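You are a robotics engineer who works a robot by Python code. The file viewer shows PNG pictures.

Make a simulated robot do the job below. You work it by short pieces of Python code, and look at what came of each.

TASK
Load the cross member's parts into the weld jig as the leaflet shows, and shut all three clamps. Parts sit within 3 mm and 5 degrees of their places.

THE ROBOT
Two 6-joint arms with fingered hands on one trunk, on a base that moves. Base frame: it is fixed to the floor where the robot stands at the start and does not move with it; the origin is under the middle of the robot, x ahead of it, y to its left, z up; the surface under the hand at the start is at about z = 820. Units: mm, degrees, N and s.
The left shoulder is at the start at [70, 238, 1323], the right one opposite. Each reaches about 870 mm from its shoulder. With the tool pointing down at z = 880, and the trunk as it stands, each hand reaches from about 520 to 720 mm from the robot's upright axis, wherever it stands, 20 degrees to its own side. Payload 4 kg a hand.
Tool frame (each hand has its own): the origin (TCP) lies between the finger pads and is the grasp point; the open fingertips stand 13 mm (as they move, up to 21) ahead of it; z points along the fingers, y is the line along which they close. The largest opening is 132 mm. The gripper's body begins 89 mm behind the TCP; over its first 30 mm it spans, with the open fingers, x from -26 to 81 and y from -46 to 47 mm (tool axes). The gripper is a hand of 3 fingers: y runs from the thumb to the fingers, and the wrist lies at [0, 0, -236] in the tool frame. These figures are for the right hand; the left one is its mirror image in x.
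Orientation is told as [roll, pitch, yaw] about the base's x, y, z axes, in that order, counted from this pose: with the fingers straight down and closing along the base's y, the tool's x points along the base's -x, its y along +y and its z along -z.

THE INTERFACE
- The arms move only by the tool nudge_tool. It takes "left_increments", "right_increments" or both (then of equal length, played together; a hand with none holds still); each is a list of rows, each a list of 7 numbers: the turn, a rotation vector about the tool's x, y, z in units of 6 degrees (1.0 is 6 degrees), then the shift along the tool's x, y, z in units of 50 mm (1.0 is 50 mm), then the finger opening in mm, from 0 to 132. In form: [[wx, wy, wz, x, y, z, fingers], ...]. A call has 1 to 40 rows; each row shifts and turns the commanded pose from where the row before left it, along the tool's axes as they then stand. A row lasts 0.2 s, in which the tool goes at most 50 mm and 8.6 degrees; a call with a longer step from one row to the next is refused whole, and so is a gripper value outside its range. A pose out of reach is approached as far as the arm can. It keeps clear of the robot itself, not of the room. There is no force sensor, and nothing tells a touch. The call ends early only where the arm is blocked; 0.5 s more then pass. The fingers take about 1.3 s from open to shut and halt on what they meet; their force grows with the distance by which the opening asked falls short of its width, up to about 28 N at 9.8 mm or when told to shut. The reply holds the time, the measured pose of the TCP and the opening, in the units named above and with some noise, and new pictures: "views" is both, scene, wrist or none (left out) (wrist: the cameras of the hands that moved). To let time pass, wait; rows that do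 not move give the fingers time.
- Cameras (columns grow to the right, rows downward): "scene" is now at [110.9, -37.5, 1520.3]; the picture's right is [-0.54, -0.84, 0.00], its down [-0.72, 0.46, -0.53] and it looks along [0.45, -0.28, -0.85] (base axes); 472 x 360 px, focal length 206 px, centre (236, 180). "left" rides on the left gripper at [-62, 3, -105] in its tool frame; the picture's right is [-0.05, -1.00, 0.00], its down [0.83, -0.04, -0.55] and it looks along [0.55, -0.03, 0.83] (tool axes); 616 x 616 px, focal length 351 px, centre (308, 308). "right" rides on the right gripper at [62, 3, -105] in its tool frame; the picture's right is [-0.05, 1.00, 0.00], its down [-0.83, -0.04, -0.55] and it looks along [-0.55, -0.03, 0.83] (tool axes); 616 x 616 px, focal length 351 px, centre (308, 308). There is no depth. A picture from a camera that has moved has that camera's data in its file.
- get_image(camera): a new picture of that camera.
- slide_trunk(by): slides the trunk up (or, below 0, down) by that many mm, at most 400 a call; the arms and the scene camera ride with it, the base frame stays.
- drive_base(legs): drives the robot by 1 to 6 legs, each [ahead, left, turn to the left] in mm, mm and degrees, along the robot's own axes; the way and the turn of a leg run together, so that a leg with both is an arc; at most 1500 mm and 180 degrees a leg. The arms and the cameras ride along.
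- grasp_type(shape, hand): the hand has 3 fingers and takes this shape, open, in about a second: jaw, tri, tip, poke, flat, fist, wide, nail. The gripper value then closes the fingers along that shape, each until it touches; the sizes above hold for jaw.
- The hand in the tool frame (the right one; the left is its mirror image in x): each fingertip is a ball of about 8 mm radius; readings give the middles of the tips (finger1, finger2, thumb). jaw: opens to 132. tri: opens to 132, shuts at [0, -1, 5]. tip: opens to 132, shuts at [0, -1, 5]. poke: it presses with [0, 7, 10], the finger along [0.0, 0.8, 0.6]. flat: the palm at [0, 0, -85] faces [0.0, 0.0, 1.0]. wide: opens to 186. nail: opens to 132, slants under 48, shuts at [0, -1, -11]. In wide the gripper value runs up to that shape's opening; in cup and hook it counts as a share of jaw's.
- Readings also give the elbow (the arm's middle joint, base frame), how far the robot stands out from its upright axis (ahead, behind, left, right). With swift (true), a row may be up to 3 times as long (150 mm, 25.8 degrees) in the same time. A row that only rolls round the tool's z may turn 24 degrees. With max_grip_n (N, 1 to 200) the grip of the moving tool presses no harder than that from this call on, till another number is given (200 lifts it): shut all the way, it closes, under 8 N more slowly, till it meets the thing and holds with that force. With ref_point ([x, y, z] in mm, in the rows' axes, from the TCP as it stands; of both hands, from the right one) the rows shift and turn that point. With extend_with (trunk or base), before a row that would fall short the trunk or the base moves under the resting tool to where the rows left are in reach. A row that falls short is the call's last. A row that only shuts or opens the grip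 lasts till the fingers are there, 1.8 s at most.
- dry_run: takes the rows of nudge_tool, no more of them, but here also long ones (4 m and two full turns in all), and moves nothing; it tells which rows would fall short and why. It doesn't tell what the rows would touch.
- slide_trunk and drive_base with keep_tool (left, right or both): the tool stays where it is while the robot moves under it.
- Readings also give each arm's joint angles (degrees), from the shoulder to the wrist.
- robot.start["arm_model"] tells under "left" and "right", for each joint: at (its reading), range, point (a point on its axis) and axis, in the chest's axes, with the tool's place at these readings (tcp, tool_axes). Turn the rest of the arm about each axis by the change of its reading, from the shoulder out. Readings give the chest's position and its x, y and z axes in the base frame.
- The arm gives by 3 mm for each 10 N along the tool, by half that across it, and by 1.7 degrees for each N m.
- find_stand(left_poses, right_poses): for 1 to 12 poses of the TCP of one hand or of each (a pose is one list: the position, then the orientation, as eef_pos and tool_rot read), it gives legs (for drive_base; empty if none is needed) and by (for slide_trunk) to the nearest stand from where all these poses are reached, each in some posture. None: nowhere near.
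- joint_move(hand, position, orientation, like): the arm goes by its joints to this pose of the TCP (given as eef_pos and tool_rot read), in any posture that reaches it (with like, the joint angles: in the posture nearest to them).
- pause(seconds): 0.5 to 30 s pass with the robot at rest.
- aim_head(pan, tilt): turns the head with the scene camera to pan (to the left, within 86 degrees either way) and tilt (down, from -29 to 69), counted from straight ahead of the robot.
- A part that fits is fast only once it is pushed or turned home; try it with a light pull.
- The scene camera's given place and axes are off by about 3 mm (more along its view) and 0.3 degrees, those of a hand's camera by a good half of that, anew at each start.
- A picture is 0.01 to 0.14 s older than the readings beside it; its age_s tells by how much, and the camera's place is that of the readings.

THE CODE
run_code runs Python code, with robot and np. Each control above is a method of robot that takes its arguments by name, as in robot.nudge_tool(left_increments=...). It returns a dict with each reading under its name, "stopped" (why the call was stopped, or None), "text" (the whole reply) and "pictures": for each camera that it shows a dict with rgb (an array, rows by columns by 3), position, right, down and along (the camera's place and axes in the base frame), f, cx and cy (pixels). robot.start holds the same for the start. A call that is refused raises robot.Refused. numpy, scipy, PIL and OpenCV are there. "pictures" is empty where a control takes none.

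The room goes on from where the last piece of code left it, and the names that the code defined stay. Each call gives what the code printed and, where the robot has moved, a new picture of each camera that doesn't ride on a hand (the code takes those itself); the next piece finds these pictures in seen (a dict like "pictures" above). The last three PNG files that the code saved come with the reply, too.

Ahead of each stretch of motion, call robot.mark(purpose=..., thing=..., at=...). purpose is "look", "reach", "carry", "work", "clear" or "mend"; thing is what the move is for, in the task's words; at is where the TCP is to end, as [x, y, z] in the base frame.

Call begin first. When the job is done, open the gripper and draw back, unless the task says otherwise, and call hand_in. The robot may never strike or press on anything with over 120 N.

Request:
begin()

```text
The code runs in /workdir/runs/start0.
clock: 0.0
left_eef_pos: [410.6, 361.3, 1079.6]
left_tool_rot: [0.0, 0.1, 0.1]
left_width: 132.1
left_shape: jaw
left_fingertips: [[-11.4, 73.8, 5.0], [11.5, 74.2, 4.5], [0.0, -74.4, 4.1]]
left_joint angles: [-23.2, 136.1, 0.0, 122.0, -61.0, 46.7, -59.7]
left_elbow: [187.9, 459.5, 1525.7]
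right_eef_pos: [348.2, -383.1, 1188.4]
right_tool_rot: [-0.1, 0.0, 0.1]
right_width: 131.7
right_shape: jaw
right_fingertips: [[11.5, 73.7, 5.1], [-11.9, 73.5, 4.3], [-0.4, -75.4, 4.3]]
right_joint angles: [22.0, 87.1, 0.0, 129.0, -78.0, 108.7, 131.5]
right_elbow: [102.9, -557.6, 1321.0]
trunk travel left (down, up): [-768.0, 172.0]
robot x, y, heading: [-0.6, -0.3, 0.3]
stands out: [498.0, 235.0, 537.0, 628.0]
chest position: [2.5, 0.3, 1321.9]
chest axes: [[1.0, 0.0, -0.0018], [0.0, 1.0, 0.0003], [0.0018, -0.0003, 1.0]]
head pan, tilt: [-32.5, 58.0]
at 0 s; pictures: scene
```

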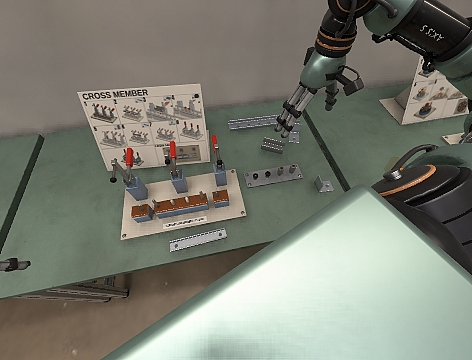

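```python
from PIL import Image
import cv2, json
print(robot.start.keys())
print(robot.start['text'])
print(json.dumps(robot.start['arm_model'],default=lambda o: np.asarray(o).tolist()))
pics={}
for c in ['scene','left','right']:
    r=robot.get_image(camera=c)
    p=r['pictures'][c]; pics[c]=p
    print(c,{k:v for k,v in p.items() if k!='rgb'})
Image.fromarray(pics['left']['rgb']).save('l0.png')
Image.fromarray(pics['right']['rgb']).save('r0.png')
Image.fromarray(pics['scene']['rgb']).crop((60,70,380,270)).resize((1600,1000),Image.LANCZOS).save('s0.png')
```

```text
dict_keys(['stopped', 'text', 'clock', 'left_eef_pos', 'left_tool_rot', 'left_width', 'left_shape', 'left_fingertips', 'left_joint angles', 'left_elbow', 'right_eef_pos', 'right_tool_rot', 'right_width', 'right_shape', 'right_fingertips', 'right_joint angles', 'right_elbow', 'trunk travel left (down, up)', 'robot x, y, heading', 'stands out', 'chest position', 'chest axes', 'head pan, tilt', 'pictures', 'arm_model'])
clock: 0.0
left_eef_pos: [410.6, 361.3, 1079.6]
left_tool_rot: [0.0, 0.1, 0.1]
left_width: 132.1
left_shape: jaw
left_fingertips: [[-11.4, 73.8, 5.0], [11.5, 74.2, 4.5], [0.0, -74.4, 4.1]]
left_joint angles: [-23.2, 136.1, 0.0, 122.0, -61.0, 46.7, -59.7]
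left_elbow: [187.9, 459.5, 1525.7]
right_eef_pos: [348.2, -383.1, 1188.4]
right_tool_rot: [-0.1, 0.0, 0.1]
right_width: 131.7
right_shape: jaw
right_fingertips: [[11.5, 73.7, 5.1], [-11.9, 73.5, 4.3], [-0.4, -75.4, 4.3]]
right_joint angles: [22.0, 87.1, 0.0, 129.0, -78.0, 108.7, 131.5]
right_elbow: [102.9, -557.6, 1321.0]
trunk travel left (down, up): [-768.0, 172.0]
robot x, y, heading: [-0.6, -0.3, 0.3]
stands out: [498.0, 235.0, 537.0, 628.0]
chest position: [2.5, 0.3, 1321.9]
chest axes: [[1.0, 0.0, -0.0018], [0.0, 1.0, 0.0003], [0.0018, -0.0003, 1.0]]
head pan, tilt: [-32.5, 58.0]
{"left": {"at": [-23.2, 136.14, 0.0, 121.99, -61.01, 46.7, -59.72], "range": [[-66.0, 170.0], [-23.0, 147.0], [0.0, 0.0], [2.0, 144.0], [-164.0, 164.0], [-115.0, 115.0], [-172.0, 172.0]], "point": [[67.6, 168.2, 0.5], [67.6, 238.0, 0.5], [94.8, 304.7, 64.3], [185.7, 460.2, 201.3], [271.1, 440.7, 142.9], [406.3, 361.9, -3.8], [406.5, 361.9, -58.8]], "axis": [[0.0, -1.0, 0.0003], [0.9199, -0.0001, -0.3922], [0.0, 0.0, 0.0], [-0.2718, 0.7209, -0.6375], [-0.6303, 0.3673, 0.684], [0.5044, 0.8635, 0.0012], [-0.0028, 0.0003, 1.0]], "slides": [false, false, false, false, false, false, false], "tcp": [407.0, 361.8, -240.2], "tool_axes": [[-1.0, 0.0001, -0.0028], [0.0001, 1.0, -0.0003], [0.0028, -0.0003, -1.0]]}, "right": {"at": [21.97, 87.14, 0.0, 128.99, -77.98, 108.68, 131.47], "range": [[-66.0, 170.0], [-23.0, 147.0], [0.0, 0.0], [2.0, 144.0], [-164.0, 164.0], [-115.0, 115.0], [-172.0, 172.0]], "point": [[67.6, -167.5, 0.6], [67.6, -237.3, 0.6], [69.4, -333.4, -3.8], [101.3, -557.5, -2.9], [190.7, -517.3, 35.5], [342.7, -382.4, 104.4], [342.8, -382.6, 49.4]], "axis": [[0.0, -1.0, 0.0003], [-0.9267, -0.0001, -0.3758], [0.0, 0.0, 0.0], [-0.3753, -0.0497, 0.9256], [0.7085, 0.6285, 0.321], [-0.6627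, 0.7489, -0.0036], [0.0029, -0.0022, -1.0]], "slides": [false, false, false, false, false, false, false], "tcp": [343.4, -383.0, -132.0], "tool_axes": [[-1.0, -0.0006, -0.0029], [-0.0006, 1.0, -0.0022], [0.0029, -0.0022, -1.0]]}}
scene {'position': array([ 110.9,  -37.5, 1520.3]), 'right': array([-5.376e-01, -8.432e-01,  8.000e-04]), 'down': array([-0.7158,  0.4559, -0.529 ]), 'along': array([ 0.4457, -0.285 , -0.8486]), 'f': 206.1, 'cx': 236.0, 'cy': 180.0, 'age_s': 0.02}
left {'position': array([ 472. ,  365. , 1186.1]), 'right': array([ 0.0537, -0.9986,  0.0013]), 'down': array([-0.83  , -0.0439,  0.5561]), 'along': array([-0.5552, -0.031 , -0.8311]), 'f': 351.3, 'cx': 308.0, 'cy': 308.0, 'age_s': 0.046}
right {'position': array([ 287.4, -381. , 1294.4]), 'right': array([ 0.0521,  0.9987, -0.0015]), 'down': array([ 0.8315, -0.0425,  0.5538]), 'along': array([ 0.553 , -0.0301, -0.8326]), 'f': 351.3, 'cx': 308.0, 'cy': 308.0, 'age_s': 0.018}
at 0 s; pictures: l0.png, r0.png, s0.png
```

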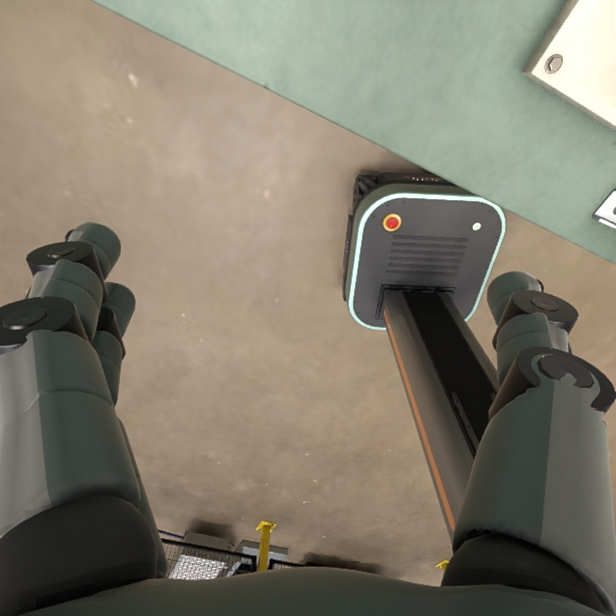

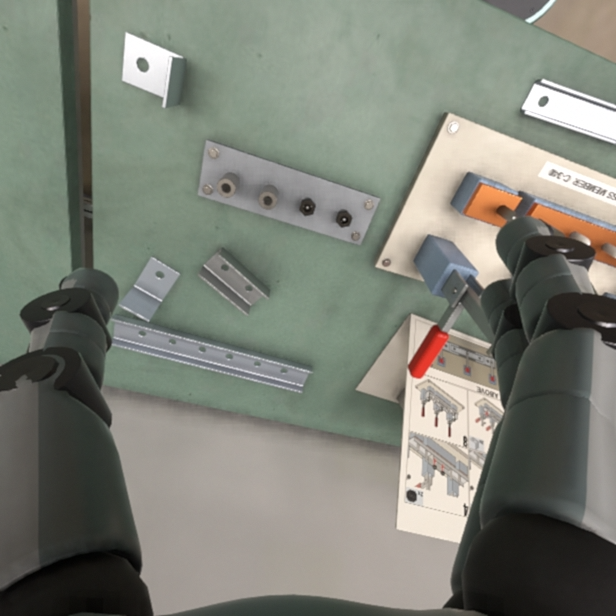

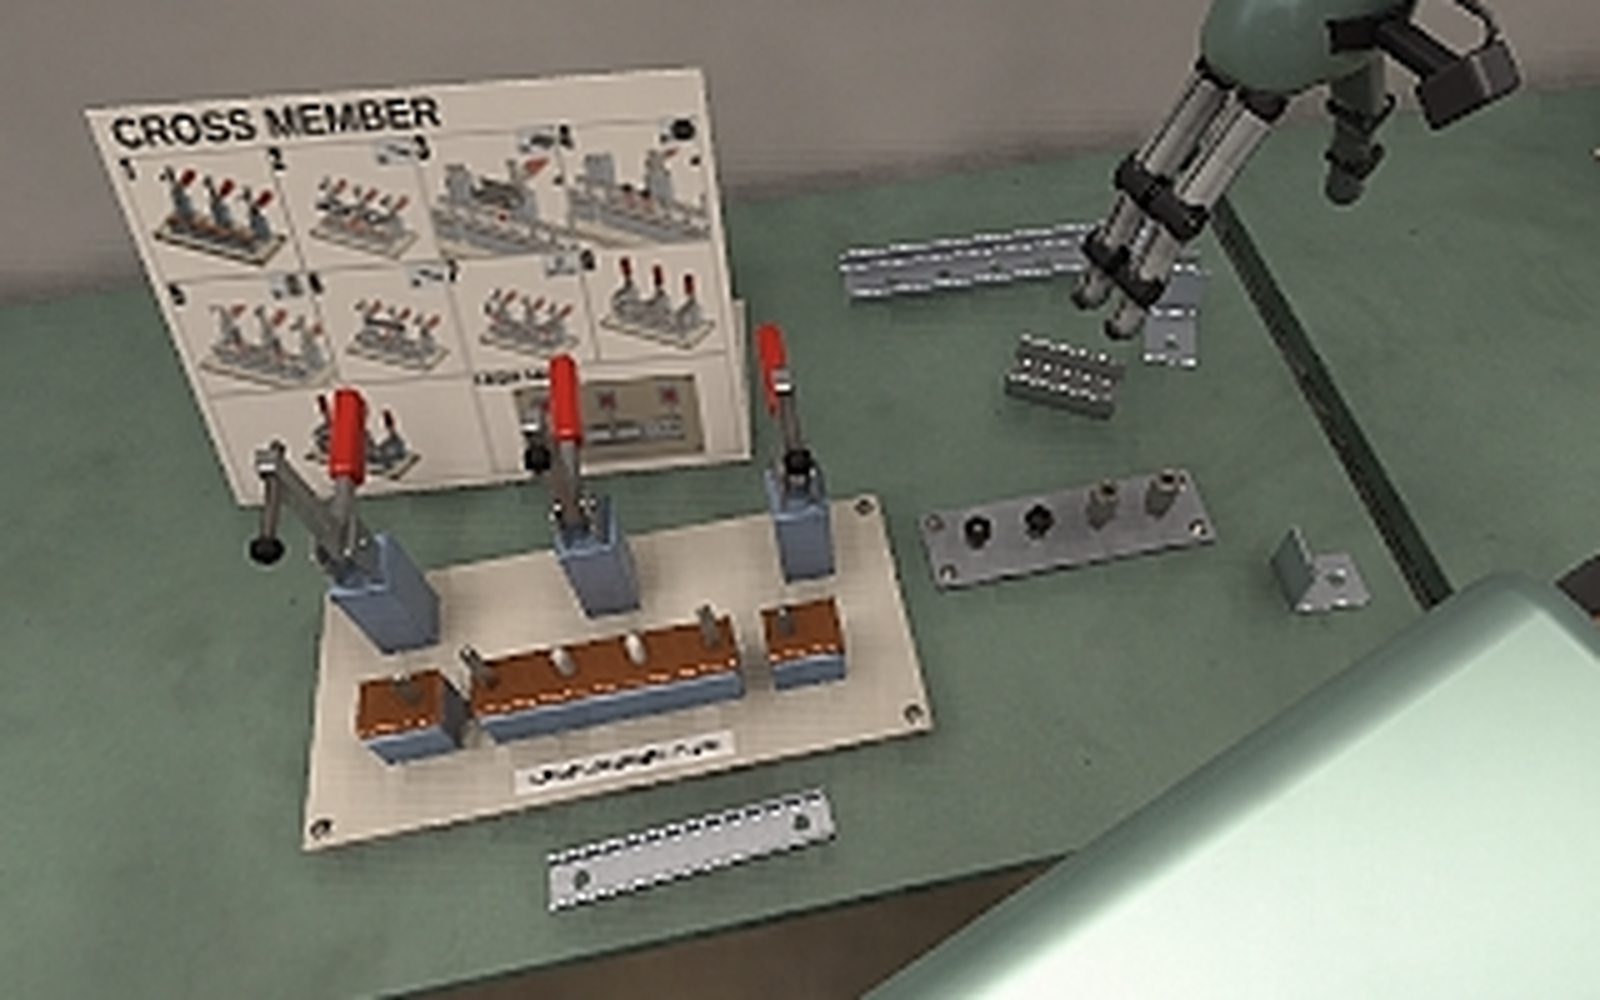

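```python
from scipy.spatial.transform import Rotation as Rot
def ray(p,u,v):
    d=p['along']+p['right']*(u-p['cx'])/p['f']+p['down']*(v-p['cy'])/p['f']
    return np.array(p['position'],float),d/np.linalg.norm(d)
def onz(p,u,v,z):
    o,d=ray(p,u,v); return o+d*(z-o[2])/d[2]
def proj(p,X):
    X=np.asarray(X,float)-p['position']
    w=X@p['along']
    return np.stack([p['cx']+p['f']*(X@p['right'])/w,p['cy']+p['f']*(X@p['down'])/w],-1)
def tri(obs):
    A=np.zeros((3,3));b=np.zeros(3)
    for p,u,v in obs:
        o,d=ray(p,u,v);M=np.eye(3)-np.outer(d,d);A+=M;b+=M@o
    X=np.linalg.solve(A,b)
    return X,[np.round(proj(p,X)-[u,v],1) for p,u,v in obs]
def avgpic(c,n=6):
    ps=[robot.get_image(camera=c)['pictures'][c] for i in range(n)]
    q=dict(ps[0]); q['rgb']=np.mean([p['rgb'].astype(float) for p in ps],0).round().astype(np.uint8)
    for k in ['position','right','down','along']: q[k]=np.mean([p[k] for p in ps],0)
    return q
def crop(p,box,s,name,grid=0):
    im=Image.fromarray(p['rgb']).crop(box).resize((int((box[2]-box[0])*s),int((box[3]-box[1])*s)),Image.BICUBIC)
    if grid:
        from PIL import ImageDraw
        d=ImageDraw.Draw(im)
        for u in range(-(-box[0]//grid)*grid,box[2],grid):
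            d.line([((u-box[0])*s,0),((u-box[0])*s,8)],fill=(255,255,0)); d.text(((u-box[0])*s+2,8),str(u),fill=(255,255,0))
        for v in range(-(-box[1]//grid)*grid,box[3],grid):
            d.line([(0,(v-box[1])*s),(8,(v-box[1])*s)],fill=(255,255,0)); d.text((10,(v-box[1])*s-4),str(v),fill=(255,255,0))
    im.save(name)
S0=avgpic('scene'); R0=avgpic('right'); L0=avgpic('left')
crop(R0,(90,10,400,420),3.5,'r0c.png',20)
crop(R0,(350,60,616,560),3,'r0d.png',20)
crop(S0,(70,75,230,180),10,'s0.png',10)
for n,(u,v) in dict(pFL=(121,240),pFR=(246,216),pBR=(236,169),ch1=(170,247),ch2=(226,233),edge1=(0,297),edge2=(270,241),ang=(326,187),rack=(273,176),small=(272,146),z=(294,138),long1=(229,125)).items():
    print(n,onz(S0,u,v,820).round())
print(tri([(S0,60+913/5,70+714/5),(R0,453,127)]))
print(tri([(S0,60+865/5,70+505/5),(R0,386,262)]))
print(tri([(S0,60+321/5,70+828/5),(L0,554,63)]))
print(tri([(S0,60+1336/5,70+578/5),(R0,142,65)]))
```

```text
pFL [486. 185. 820.]
pFR [ 330. -221.  820.]
pBR [ 524. -302.  820.]
ch1 [375.  54. 820.]
ch2 [ 316. -128.  820.]
edge1 [510. 535. 820.]
edge2 [ 212. -239.  820.]
ang [ 262. -553.  820.]
rack [ 414. -409.  820.]
small [ 543. -504.  820.]
z [ 527. -619.  820.]
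long1 [ 759. -412.  820.]
(array([ 345.92524636, -214.14463061,  830.01988229]), [array([-0.5, -0.4]), array([-0.4, -2. ])])
(array([ 516.920895  , -281.10316561,  833.34516553]), [array([-0.3, -0.5]), array([-0.2, -1.5])])
(array([487.99131729, 165.43828493, 836.54869541]), [array([ 0. , -0.6]), array([-2.3,  2.2])])
(array([ 267.75686549, -571.89926856,  805.38511733]), [array([-0.3, -0.1]), array([-0.8, -0.8])])
at 0 s; pictures: r0c.png, r0d.png, s0.png
```

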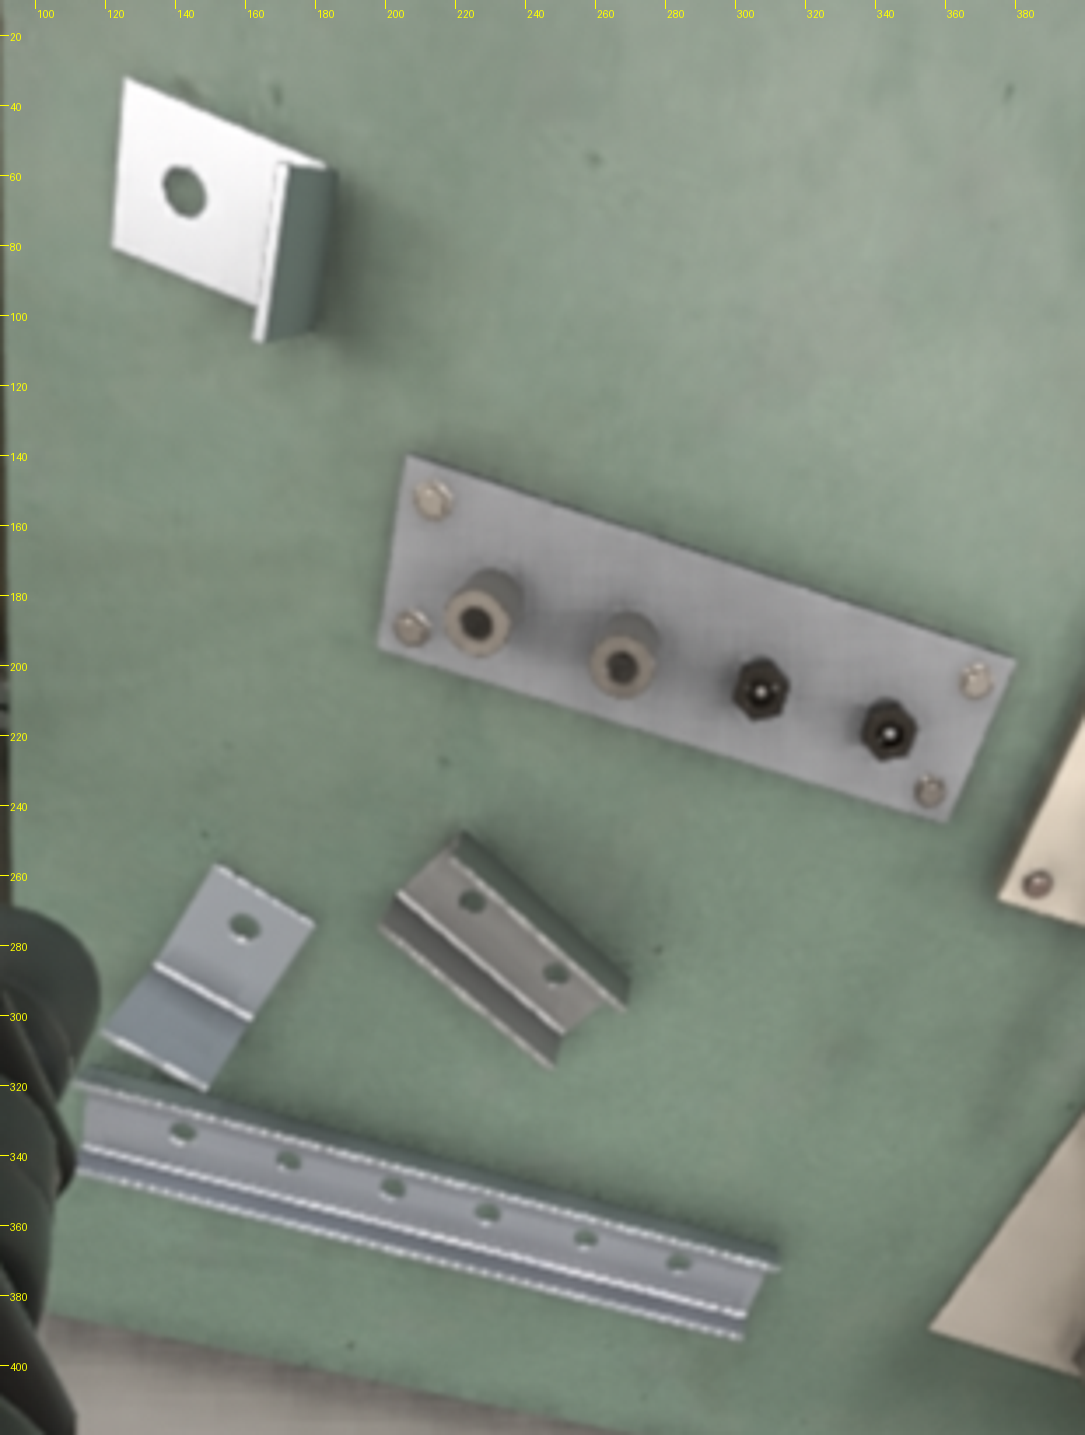

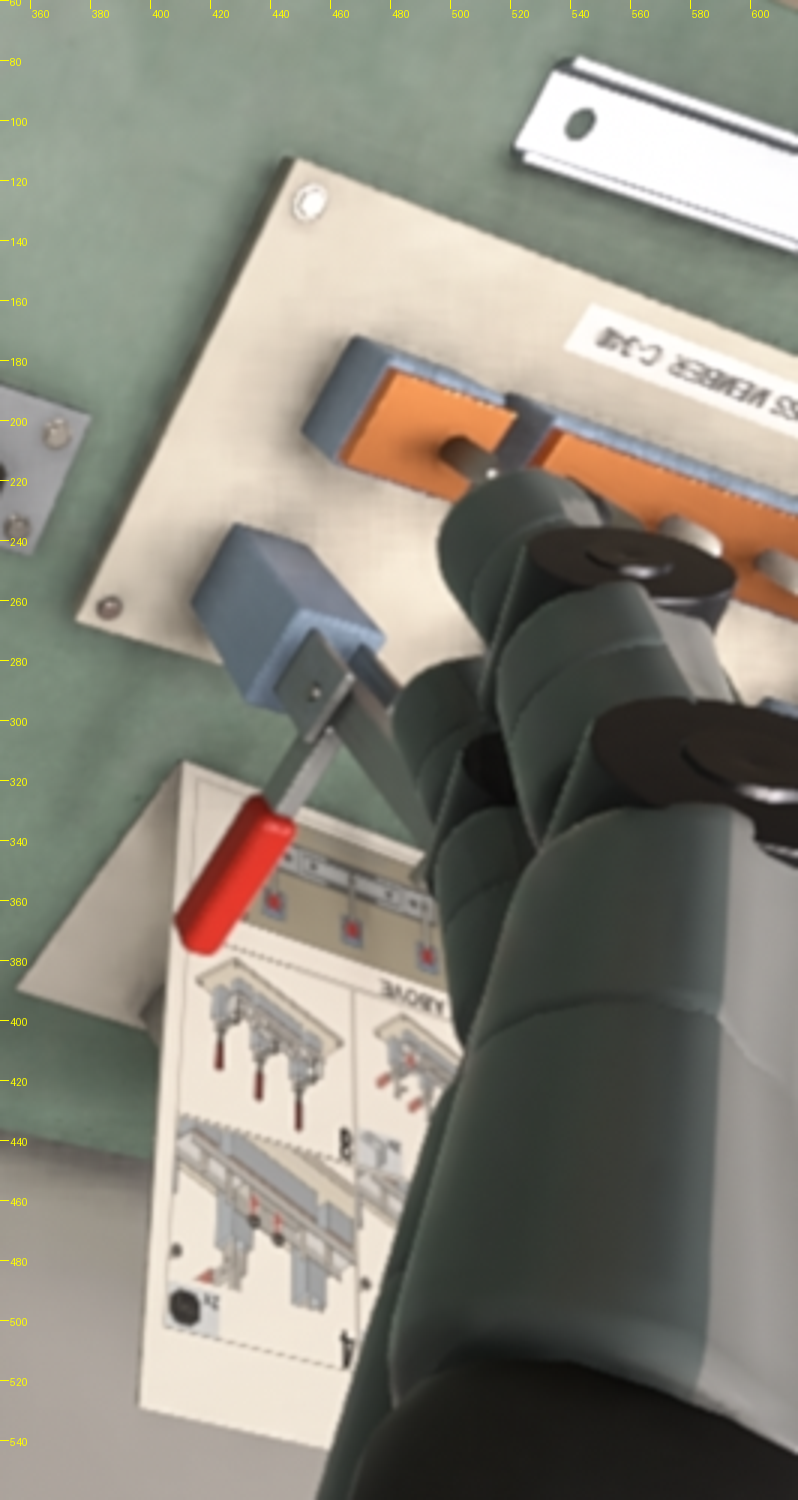

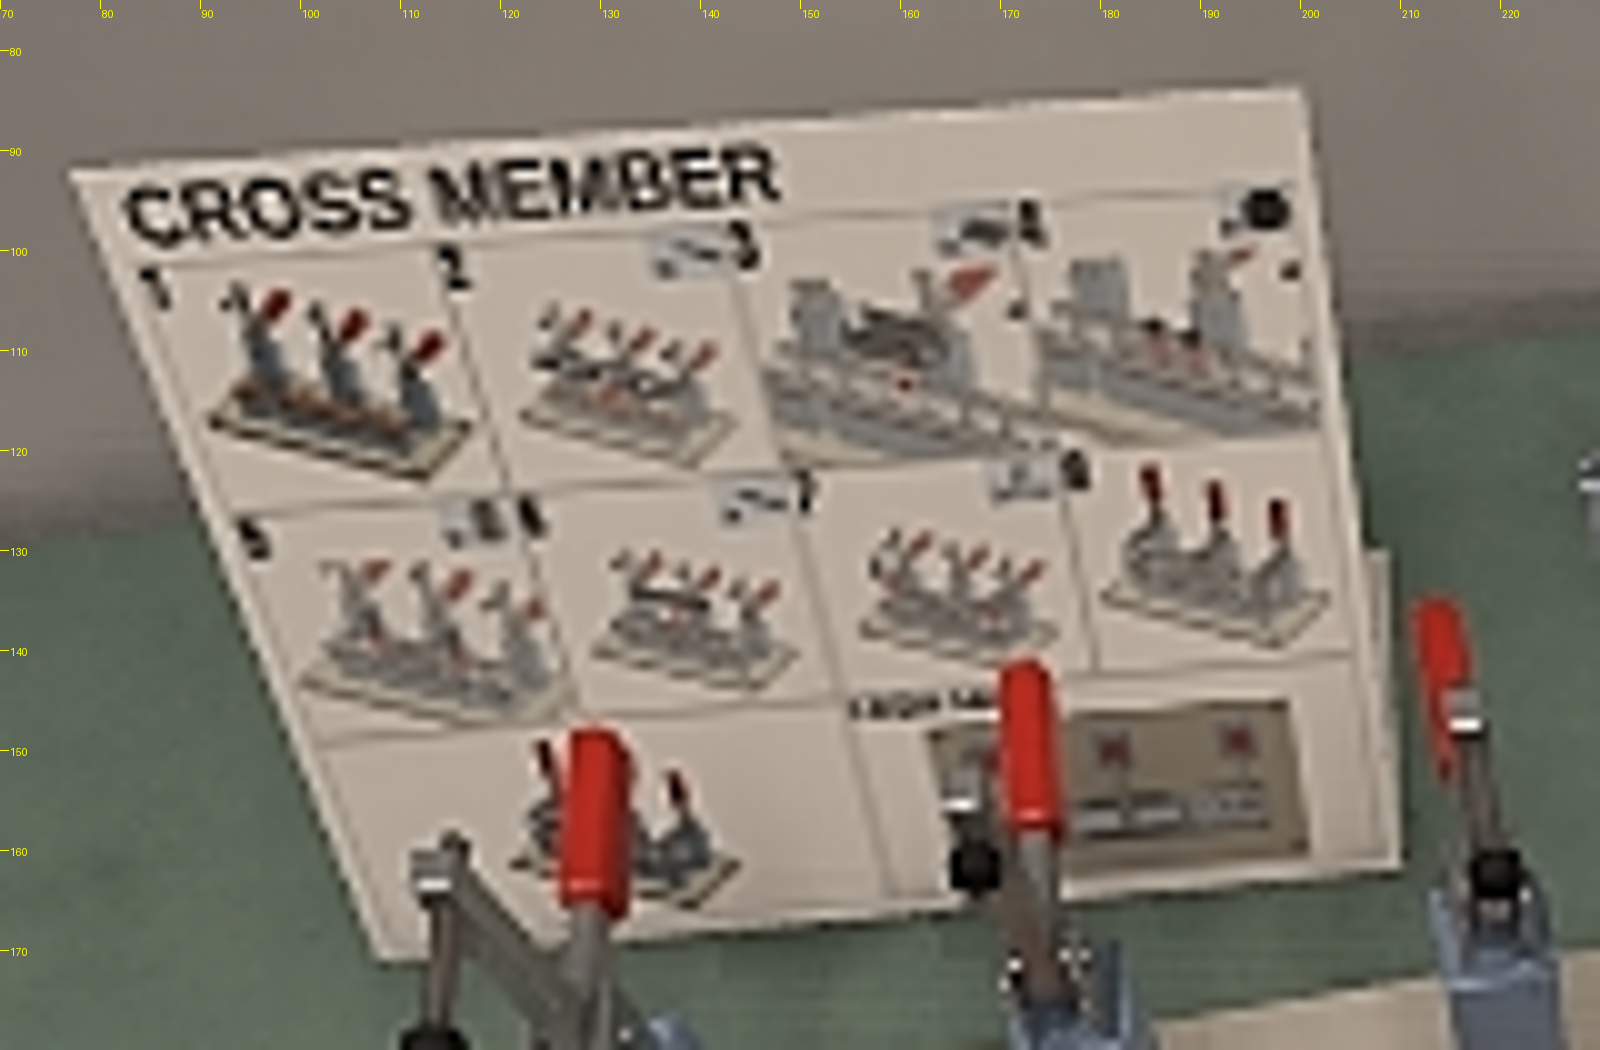

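```python
from scipy.optimize import least_squares
AM=robot.start['arm_model']
R_DOWN=np.diag([-1.,1,-1])
def rpy2R(rpy): return Rot.from_euler('xyz',rpy,degrees=True).as_matrix()@R_DOWN
def R2rpy(R): return Rot.from_matrix(R@R_DOWN.T).as_euler('xyz',degrees=True)
def fk(hand,q,full=False):
    m=AM[hand]; R=np.eye(3); t=np.zeros(3); pts=[]
    for i in range(7):
        pts.append(R@np.array(m['point'][i])+t)
        if i==2: continue
        a=np.array(m['axis'][i]); a=a/np.linalg.norm(a); p=np.array(m['point'][i])
        Ri=Rot.from_rotvec(a*np.radians(q[i]-m['at'][i])).as_matrix()
        t=R@(p-Ri@p)+t; R=R@Ri
    P=R@np.array(m['tcp'])+t; A=R@np.array(m['tool_axes']).T
    return (P,A,np.array(pts)) if full else (P,A)
IDX=[0,1,3,4,5,6]
def ik(hand,P,A,q0,lim=True):
    rg=np.array(AM[hand]['range'])[IDX]
    def f(x):
        q=np.zeros(7);q[IDX]=x;p,a=fk(hand,q)
        return np.r_[p-P,Rot.from_matrix(a@A.T).as_rotvec()*300]
    x0=np.clip(np.array(q0,float)[IDX],rg[:,0]+.1,rg[:,1]-.1)
    s=least_squares(f,x0,bounds=(rg[:,0],rg[:,1]),max_nfev=60) if lim else least_squares(f,x0,max_nfev=60)
    q=np.zeros(7);q[IDX]=s.x
    return q,np.linalg.norm(s.fun)
print(tri([(S0,200.5,83.5),(R0,396,528)]),tri([(S0,210,162),(R0,411,313)]),onz(S0,107.5,171,822))
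print('clamp handle tip',tri([(S0,213.5,136),(R0,414,373)]))
for n,(u,v) in dict(l1=(142,333.3),l2=(172.3,341.5),l3=(202,349),l4=(229,356.3),l5=(257,363.7),l6=(283.5,370.5),s1=(224.7,267.5),s2=(248.7,288),a2=(159.7,274.7),a1=(142.5,64.6),cap=(543,101),n1=(307.3,207.4),n2=(344,219.4),b1=(226,187.7),b2=(267.5,200.3)).items():
    print(n,onz(R0,u,v,822).round(1))
print(robot.find_stand(right_poses=[[700,-550,830,0,0,-21],[490,-55,860,0,0,-21]]))
```

```text
(array([ 751.23583215, -297.0179414 , 1083.46049836]), [array([-0. , -1.1]), array([ 0.6, -3.1])]) (array([ 620.12677309, -229.63191429,  815.96335457]), [array([-0.3, -0.6]), array([-0.1, -1.8])]) [797.48625053 149.17574304 822.        ]
clamp handle tip (array([ 616.37879781, -260.18483595,  958.18970006]), [array([-0.2, -0.7]), array([ 0., -2.])])
l1 [ 638.3 -682.3  822. ]
l2 [ 658.5 -635.6  822. ]
l3 [ 677.8 -588.1  822. ]
l4 [ 697.  -543.8  822. ]
l5 [ 717.1 -496.4  822. ]
l6 [ 736.2 -450.1  822. ]
s1 [ 521.9 -519.1  822. ]
s2 [ 559.1 -488.3  822. ]
a2 [ 528.9 -620.1  822. ]
a1 [ 268.9 -564.1  822. ]
cap [ 327.3 -111.   822. ]
n1 [ 437.4 -390.5  822. ]
n2 [ 456.8 -340.7  822. ]
b1 [ 405.8 -496.   822. ]
b2 [ 425.1 -443.3  822. ]
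{'stopped': None, 'text': 'legs: [[-75.0, -375.0, 0.0], [0.0, 0.0, 60.0]]\nby: 0.0', 'legs': [[-75.0, -375.0, 0.0], [0.0, 0.0, 60.0]], 'by': 0.0, 'pictures': {}}
at 0 s; pictures: scene
```

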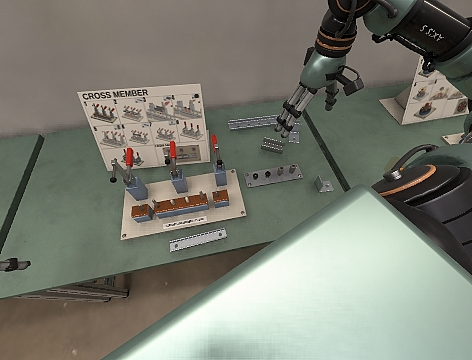

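```python
import time
q0R=np.array(AM['right']['at']); q0L=np.array(AM['left']['at'])
P,A,pts=fk('right',[0,0,0,0,0,0,0],True); print(P.round(),A.round(2),pts.round())
print(np.linalg.norm(pts[3]-pts[1]),np.linalg.norm(pts[5]-pts[3]))
t=time.time()
for dz in [-490,-400,-300]:
    print('dz',dz)
    for x in range(750,150,-50):
        s=''
        for y in range(200,-801,-100):
            q,e=ik('right',np.array([x,y,dz]),rpy2R([0,0,0]),q0R)
            s+=('   ----   ' if e>2 else '%4d/%4d '%(q[5],q[6]))
        print(x,s)
print(time.time()-t)
```

```text
[  69. -238. -872.] [[-0.  1.  0.]
 [ 1.  0. -0.]
 [-0.  0. -1.]] [[  68. -168.    1.]
 [  68. -237.    1.]
 [  68. -237.  -96.]
 [  98. -237. -320.]
 [  68. -237. -421.]
 [  69. -238. -636.]
 [  69. -237. -691.]]
321.98754634302236 316.93987862944607
dz -490
750    ----      ----      ----      ----      ----      ----      ----      ----      ----      ----      ----   
700    ----      ----      ----      ----      ----      ----      ----      ----      ----      ----      ----   
650    ----      ----      ----      ----      ----      ----      ----      ----      ----      ----      ----   
600    ----      ----      ----      ----      ----      ----      ----      ----      ----      ----      ----   
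550    ----      ----      ----      ----      ----      ----     94/  81   87/  71    ----      ----      ----   
500    ----      ----      ----      ----      ----      ----     98/  85   91/  77   82/  61    ----      ----   
450    ----      ----      ----      ----      ----      ----     98/  90   91/  82   85/  67    ----      ----   
400    ----      ----      ----      ----      ----      ----     96/  96   86/  89   81/  74   78/  49    ----   
350    ----      ----      ----      ----      ----    104/  98   90/ 103   76/  97   71/  80   75/  56    ----   
300    ----      ----      ----      ----      ----    101/ 102   80/ 112   53/ 109   45/  86   65/  61    ----   
250    ----      ----      ----      ----      ----     95/ 107   61/ 127    ----      ----     40/  56    ----   
200    ----      ----      ----      ----      ----     88/ 113    ----      ----      ----      ----     67/  28 
dz -400
750    ----      ----      ----      ----      ----      ----      ----      ----      ----      ----      ----   
700    ----      ----      ----      ----      ----      ----      ----      ----      ----      ----      ----   
650    ----      ----      ----      ----      ----      ----      ----      ----      ----      ----      ----   
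600    ----      ----      ----      ----      ----      ----      ----     94/  69    ----      ----      ----   
550    ----      ----      ----      ----      ----      ----    108/  84  101/  75   90/  59    ----      ----   
500    ----      ----      ----      ----      ----      ----    111/  90  103/  82   96/  67    ----      ----   
450    ----      ----      ----      ----      ----      ----    110/  97  100/  89   95/  74   89/  51    ----   
400    ----      ----      ----      ----      ----      ----    105/ 106   89/  98   84/  82   88/  59    ----   
350    ----      ----      ----      ----      ----      ----     90/ 117    ----      ----     75/  65    ----   
300    ----      ----      ----      ----      ----    112/ 115    ----      ----      ----      ----     81/  35 
250    ----      ----      ----      ----      ----    100/ 128    ----      ----      ----      ----     70/  40 
200    ----      ----      ----      ----      ----      ----      ----      ----      ----      ----      ----   
dz -300
750    ----      ----      ----      ----      ----      ----      ----      ----      ----      ----      ----   
700    ----      ----      ----      ----      ----      ----      ----      ----      ----      ----      ----   
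650    ----      ----      ----      ----      ----      ----      ----      ----      ----      ----      ----   
600    ----      ----      ----      ----      ----      ----      ----      ----      ----      ----      ----   
550    ----      ----      ----      ----      ----      ----      ----    114/  77    ----      ----      ----   
500    ----      ----      ----      ----      ----      ----      ----      ----    109/  70   94/  46    ----   
450    ----      ----      ----      ----      ----      ----      ----    110/  95  105/  79  102/  55    ----   
400    ----      ----      ----      ----      ----      ----    112/ 115    ----      ----     97/  64    ----   
350    ----      ----      ----      ----      ----      ----      ----      ----      ----      ----     94/  34 
300    ----      ----      ----      ----      ----      ----      ----      ----      ----      ----     86/  44 
250    ----      ----      ----      ----      ----      ----      ----      ----      ----      ----      ----   
200    ----      ----      ----      ----      ----      ----      ----      ----      ----      ----      ----   
21.06068229675293
at 0 s; pictures: none, as the robot has not moved
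```

```python
def rotm(a,deg):
    a=np.asarray(a,float);a=a/np.linalg.norm(a);t=np.radians(deg);K=np.array([[0,-a[2],a[1]],[a[2],0,-a[0]],[-a[1],a[0],0]])
    return np.eye(3)+np.sin(t)*K+(1-np.cos(t))*K@K
def zero_model(hand):
    m=AM[hand]; R=np.eye(3); axes=[]
    for i in range(7):
        a=np.array(m['axis'][i]); axes.append(R@a)
        if i==2: continue
        R=R@rotm(a,-m['at'][i])
    P,A,pts=fk(hand,np.zeros(7),True)
    return np.array(axes),pts,P,A
ZM={h:zero_model(h) for h in ['left','right']}
for h in ZM: print(ZM[h][0].round(2),ZM[h][3].round(2))
def wrap(a): return (a+180)%360-180
def ikall(hand,P,A,margin=0):
    ax,pts,P0,A0=ZM[hand]; ax=np.round(ax); A0=np.round(A0)
    S=pts[1]; W=P-236*A[:,2]-S; d=np.linalg.norm(W)
    u=np.array([30.,0,-320.5]); f=np.array([-30.,0,-315.5])
    lu,lf=np.linalg.norm(u),np.linalg.norm(f)
    c=(d*d-lu*lu-lf*lf)/(2*lu*lf)
    if abs(c)>1: return []
    off=np.degrees(np.arctan2(30,320.5)+np.arctan2(30,315.5))
    q4=np.degrees(np.arccos(c))+off
    w=u+rotm(ax[3],q4)@f
    out=[]; rg=np.array(AM[hand]['range'])
    s=W[1]/(-ax[1][0]*w[2])
    if abs(s)>1: return []
    for q2 in [np.degrees(np.arcsin(s)),180-np.degrees(np.arcsin(s))]:
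        q2=wrap(q2); w2=rotm(ax[1],q2)@w
        q1=wrap(np.degrees(np.arctan2(W[0],-W[2])-np.arctan2(w2[0],-w2[2])))
        R3=rotm(ax[0],q1)@rotm(ax[1],q2)@rotm(ax[3],q4)
        Rw=R3.T@A@A0.T
        e=Rot.from_matrix(Rw).as_euler('ZYZ' if abs(ax[5][1])>.5 else 'ZXZ',degrees=True)
        s5=ax[5][1] if abs(ax[5][1])>.5 else ax[5][0]
        for a,b,cc in [e,(e[0]+180,-e[1],e[2]+180)]:
            q=np.array([q1,q2,0,q4,wrap(a*ax[4][2]),b*s5,wrap(cc*ax[6][2])])
            mg=np.min(np.r_[(q-rg[:,0])[IDX],(rg[:,1]-q)[IDX]])
            if mg>=margin: out.append((q,mg))
    return out
for h,q in [('right',q0R),('left',q0L)]:
    print(q,[ (a.round(),round(m)) for a,m in ikall(h,*fk(h,q))])
for dz in [-660,-570,-490,-400]:
    print('dz',dz)
    print('    '+''.join('%9d'%y for y in range(200,-801,-100)))
    for x in range(700,150,-50):
        s=''
        for y in range(200,-801,-100):
            so=ikall('right',np.array([x,y,dz]),rpy2R([0,0,0]))
            s+='%9s'%(''.join(('u' if q[1]>90 else 'd').upper() if q[5]>0 else ('u' if q[1]>90 else 'd') for q,m in so)+(str(int(max(m for q,m in so))) if so else '-'))
        print('%4d'%x,s)
```

```text
[[ 0. -1.  0.]
 [ 1.  0.  0.]
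 [ 0.  0.  0.]
 [-0. -1.  0.]
 [-0.  0.  1.]
 [-0. -1.  0.]
 [-0.  0.  1.]] [[ 0.  1.  0.]
 [ 1.  0. -0.]
 [-0.  0. -1.]]
[[ 0. -1.  0.]
 [-1.  0. -0.]
 [ 0.  0.  0.]
 [ 0. -1.  0.]
 [ 0. -0. -1.]
 [ 0. -1.  0.]
 [ 0. -0. -1.]] [[-0.  1.  0.]
 [ 1.  0. -0.]
 [-0.  0. -1.]]
[ 21.97  87.14   0.   128.99 -77.98 108.68 131.47] []
[-23.2  136.14   0.   121.99 -61.01  46.7  -59.72] [(array([-23., 136.,   0., 122., 119., -47., 120.]), 11), (array([-23., 136.,   0., 122., -61.,  47., -60.]), 11)]
dz -660
          200      100        0     -100     -200     -300     -400     -500     -600     -700     -800
 700         -        -        -        -        -        -        -        -        -        -        -
 650         -        -        -        -        -        -        -        -        -        -        -
 600         -        -        -        -        -        -        -        -        -        -        -
 550         -        -        -        -        -        -        -        -        -        -        -
 500         -        -        -       d9      d19      d29      d30        -        -        -        -
 450         -        -        -       d7      d18      d30     dD40     dD28        -        -        -
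 400         -        -        -      dD5      d18      d31     dD43     dD49        -        -        -
 350         -        -        -      dD3      d17      d32     dD43     dD49     dD31        -        -
 300         -        -        -      dD1      d16      d33     dD45     dD52     dD46        -        -
 250         -        -        -        -      d16      d34     dD40     dD43     dD52        -        -
 200         -        -        -        -      d15      d32     dD32     dD33     dD41        -        -
dz -570
          200      100        0     -100     -200     -300     -400     -500     -600     -700     -800
 700         -        -        -        -        -        -        -        -        -        -        -
 650         -        -        -        -        -        -        -        -        -        -        -
 600         -        -        -        -      d19      d25        -        -        -        -        -
 550         -        -      dD0       d8      d18      d29      d36        -        -        -        -
 500         -        -        -      dD6      d18      d26     dD30     dD37        -        -        -
 450         -        -        -      dD3      d17      d23     dD28     dD34     dD33        -        -
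 400         -        -        -        -      d16      d23     dD28     dD35     dD41        -        -
 350         -        -        -        -      d15      d23     dD31     dD39     dD44     dD17        -
 300         -        -        -        -      d13      d26     dD36     dD42     dD48     dD39        -
 250         -        -        -        -      d12      d27     dD32     dD29     dD32     dD49        -
 200         -        -        -        -      d11      d22     dD21     dD14     dD16     dD36        -
dz -490
          200      100        0     -100     -200     -300     -400     -500     -600     -700     -800
 700         -        -        -        -        -        -        -        -        -        -        -
 650         -        -        -        -      d18      d10        -        -        -        -        -
 600         -        -       d0       d8      d18      d23      d27        -        -        -        -
 550         -        -        -       d5      d16      d16     dD20     dD27        -        -        -
 500         -        -        -      dD2      d11      d12     dD17     dD23     dD32        -        -
 450         -        -        -        -       d9      d10     dD16     dD23     dD29        -        -
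 400         -        -        -        -       d8       d9     dD18     dD28     dD33     dD33        -
 350         -        -        -        -       d8     dD10     dD24     dD38     dD43     dD39        -
 300         -        -        -        -       d9     dD13     dD26   dDuU25   dDuU22     dD49        -
 250         -        -        -        -       d6     dD13   dDuU20        -        -        -        -
 200         -        -        -        -       d3      dD7        -        -        -        -     dD25
dz -400
          200      100        0     -100     -200     -300     -400     -500     -600     -700     -800
 700         -        -        -        -        -        -        -        -        -        -        -
 650         -        -        -       d9      d16      d17      d23        -        -        -        -
 600         -        -        -       d6       d7       d7      d12     dD20        -        -        -
 550         -        -        -      dD3       d1       d1      dD6     dD13     dD24        -        -
 500         -        -        -        -        -        -      dD3   dDuU11     dD18        -        -
 450         -        -        -        -        -        -    dDuU4   dDuU14   dDuU19     dD25        -
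 400         -        -        -        -        -        -   dDuU12   dDuU25   dDuU30     dD26        -
 350         -        -        -        -        -        -   dDuU22        -        -   dDuU39        -
 300         -        -        -        -        -    dDuU2        -        -        -        -     dD27
 250         -        -        -        -        -        -        -        -        -        -     dD40
 200         -        -        -        -        -        -        -        -        -        -        -
at 0 s; pictures: none, as the robot has not moved
```

```python
TH=-21.4
RT=rotm([0,0,1],TH)
def toT(P): return np.asarray(P,float)@RT
def frT(P): return np.asarray(P,float)@RT.T
print('edge',toT(onz(L0,95,0,820)).round(),toT(onz(L0,615,265,820)).round(),toT(onz(R0,490,3,820)).round(),toT(onz(R0,614,58,820)).round(),toT(onz(S0,0,297,820)).round())
print('right end',toT(onz(R0,90,20,820)).round(),toT(onz(R0,92,250,820)).round(),'left end',toT(onz(S0,44,137,820)).round(),toT(onz(S0,3,250,820)).round())
print('back',toT(onz(R0,110,387,820)).round(),toT(onz(R0,390,443,820)).round())
print('foot',toT(onz(S0,128,296,0)).round(),toT(onz(S0,105,301,0)).round())
for z in [150,250,350]:
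  print(z,[onz(L0,u,v,z)[:2].round() for u,v in [(430,193),(352,250),(500,255),(385,292),(452,293),(380,328)]])
crop(S0,(0,230,200,360),7,'a.png',20); crop(L0,(300,130,616,600),3,'b.png',20); crop(S0,(100,135,260,260),9,'c.png',10)
```

```text
edge [280. 685. 820.] [286. 111. 820.] [290. -92. 820.] [286.  64. 820.] [280. 684. 820.]
right end [ 434. -483.  820.] [ 710. -483.  820.] left end [944. 742. 820.] [426. 728. 820.]
back [ 998. -452.  820.] [985. 130. 820.]
foot [318. 673.   0.] [317. 814.   0.]
150 [array([201.,  -7.]), array([ 10., 198.]), array([  18., -281.]), array([-140.,   65.]), array([-132., -167.]), array([-295.,   56.])]
250 [array([227.,  29.]), array([ 55., 214.]), array([  62., -219.]), array([-81.,  94.]), array([ -73., -115.]), array([-221.,   86.])]
350 [array([253.,  65.]), array([ 99., 230.]), array([ 106., -156.]), array([-22., 123.]), array([-15., -64.]), array([-147.,  116.])]
at 0 s; pictures: a.png, b.png, c.png
```

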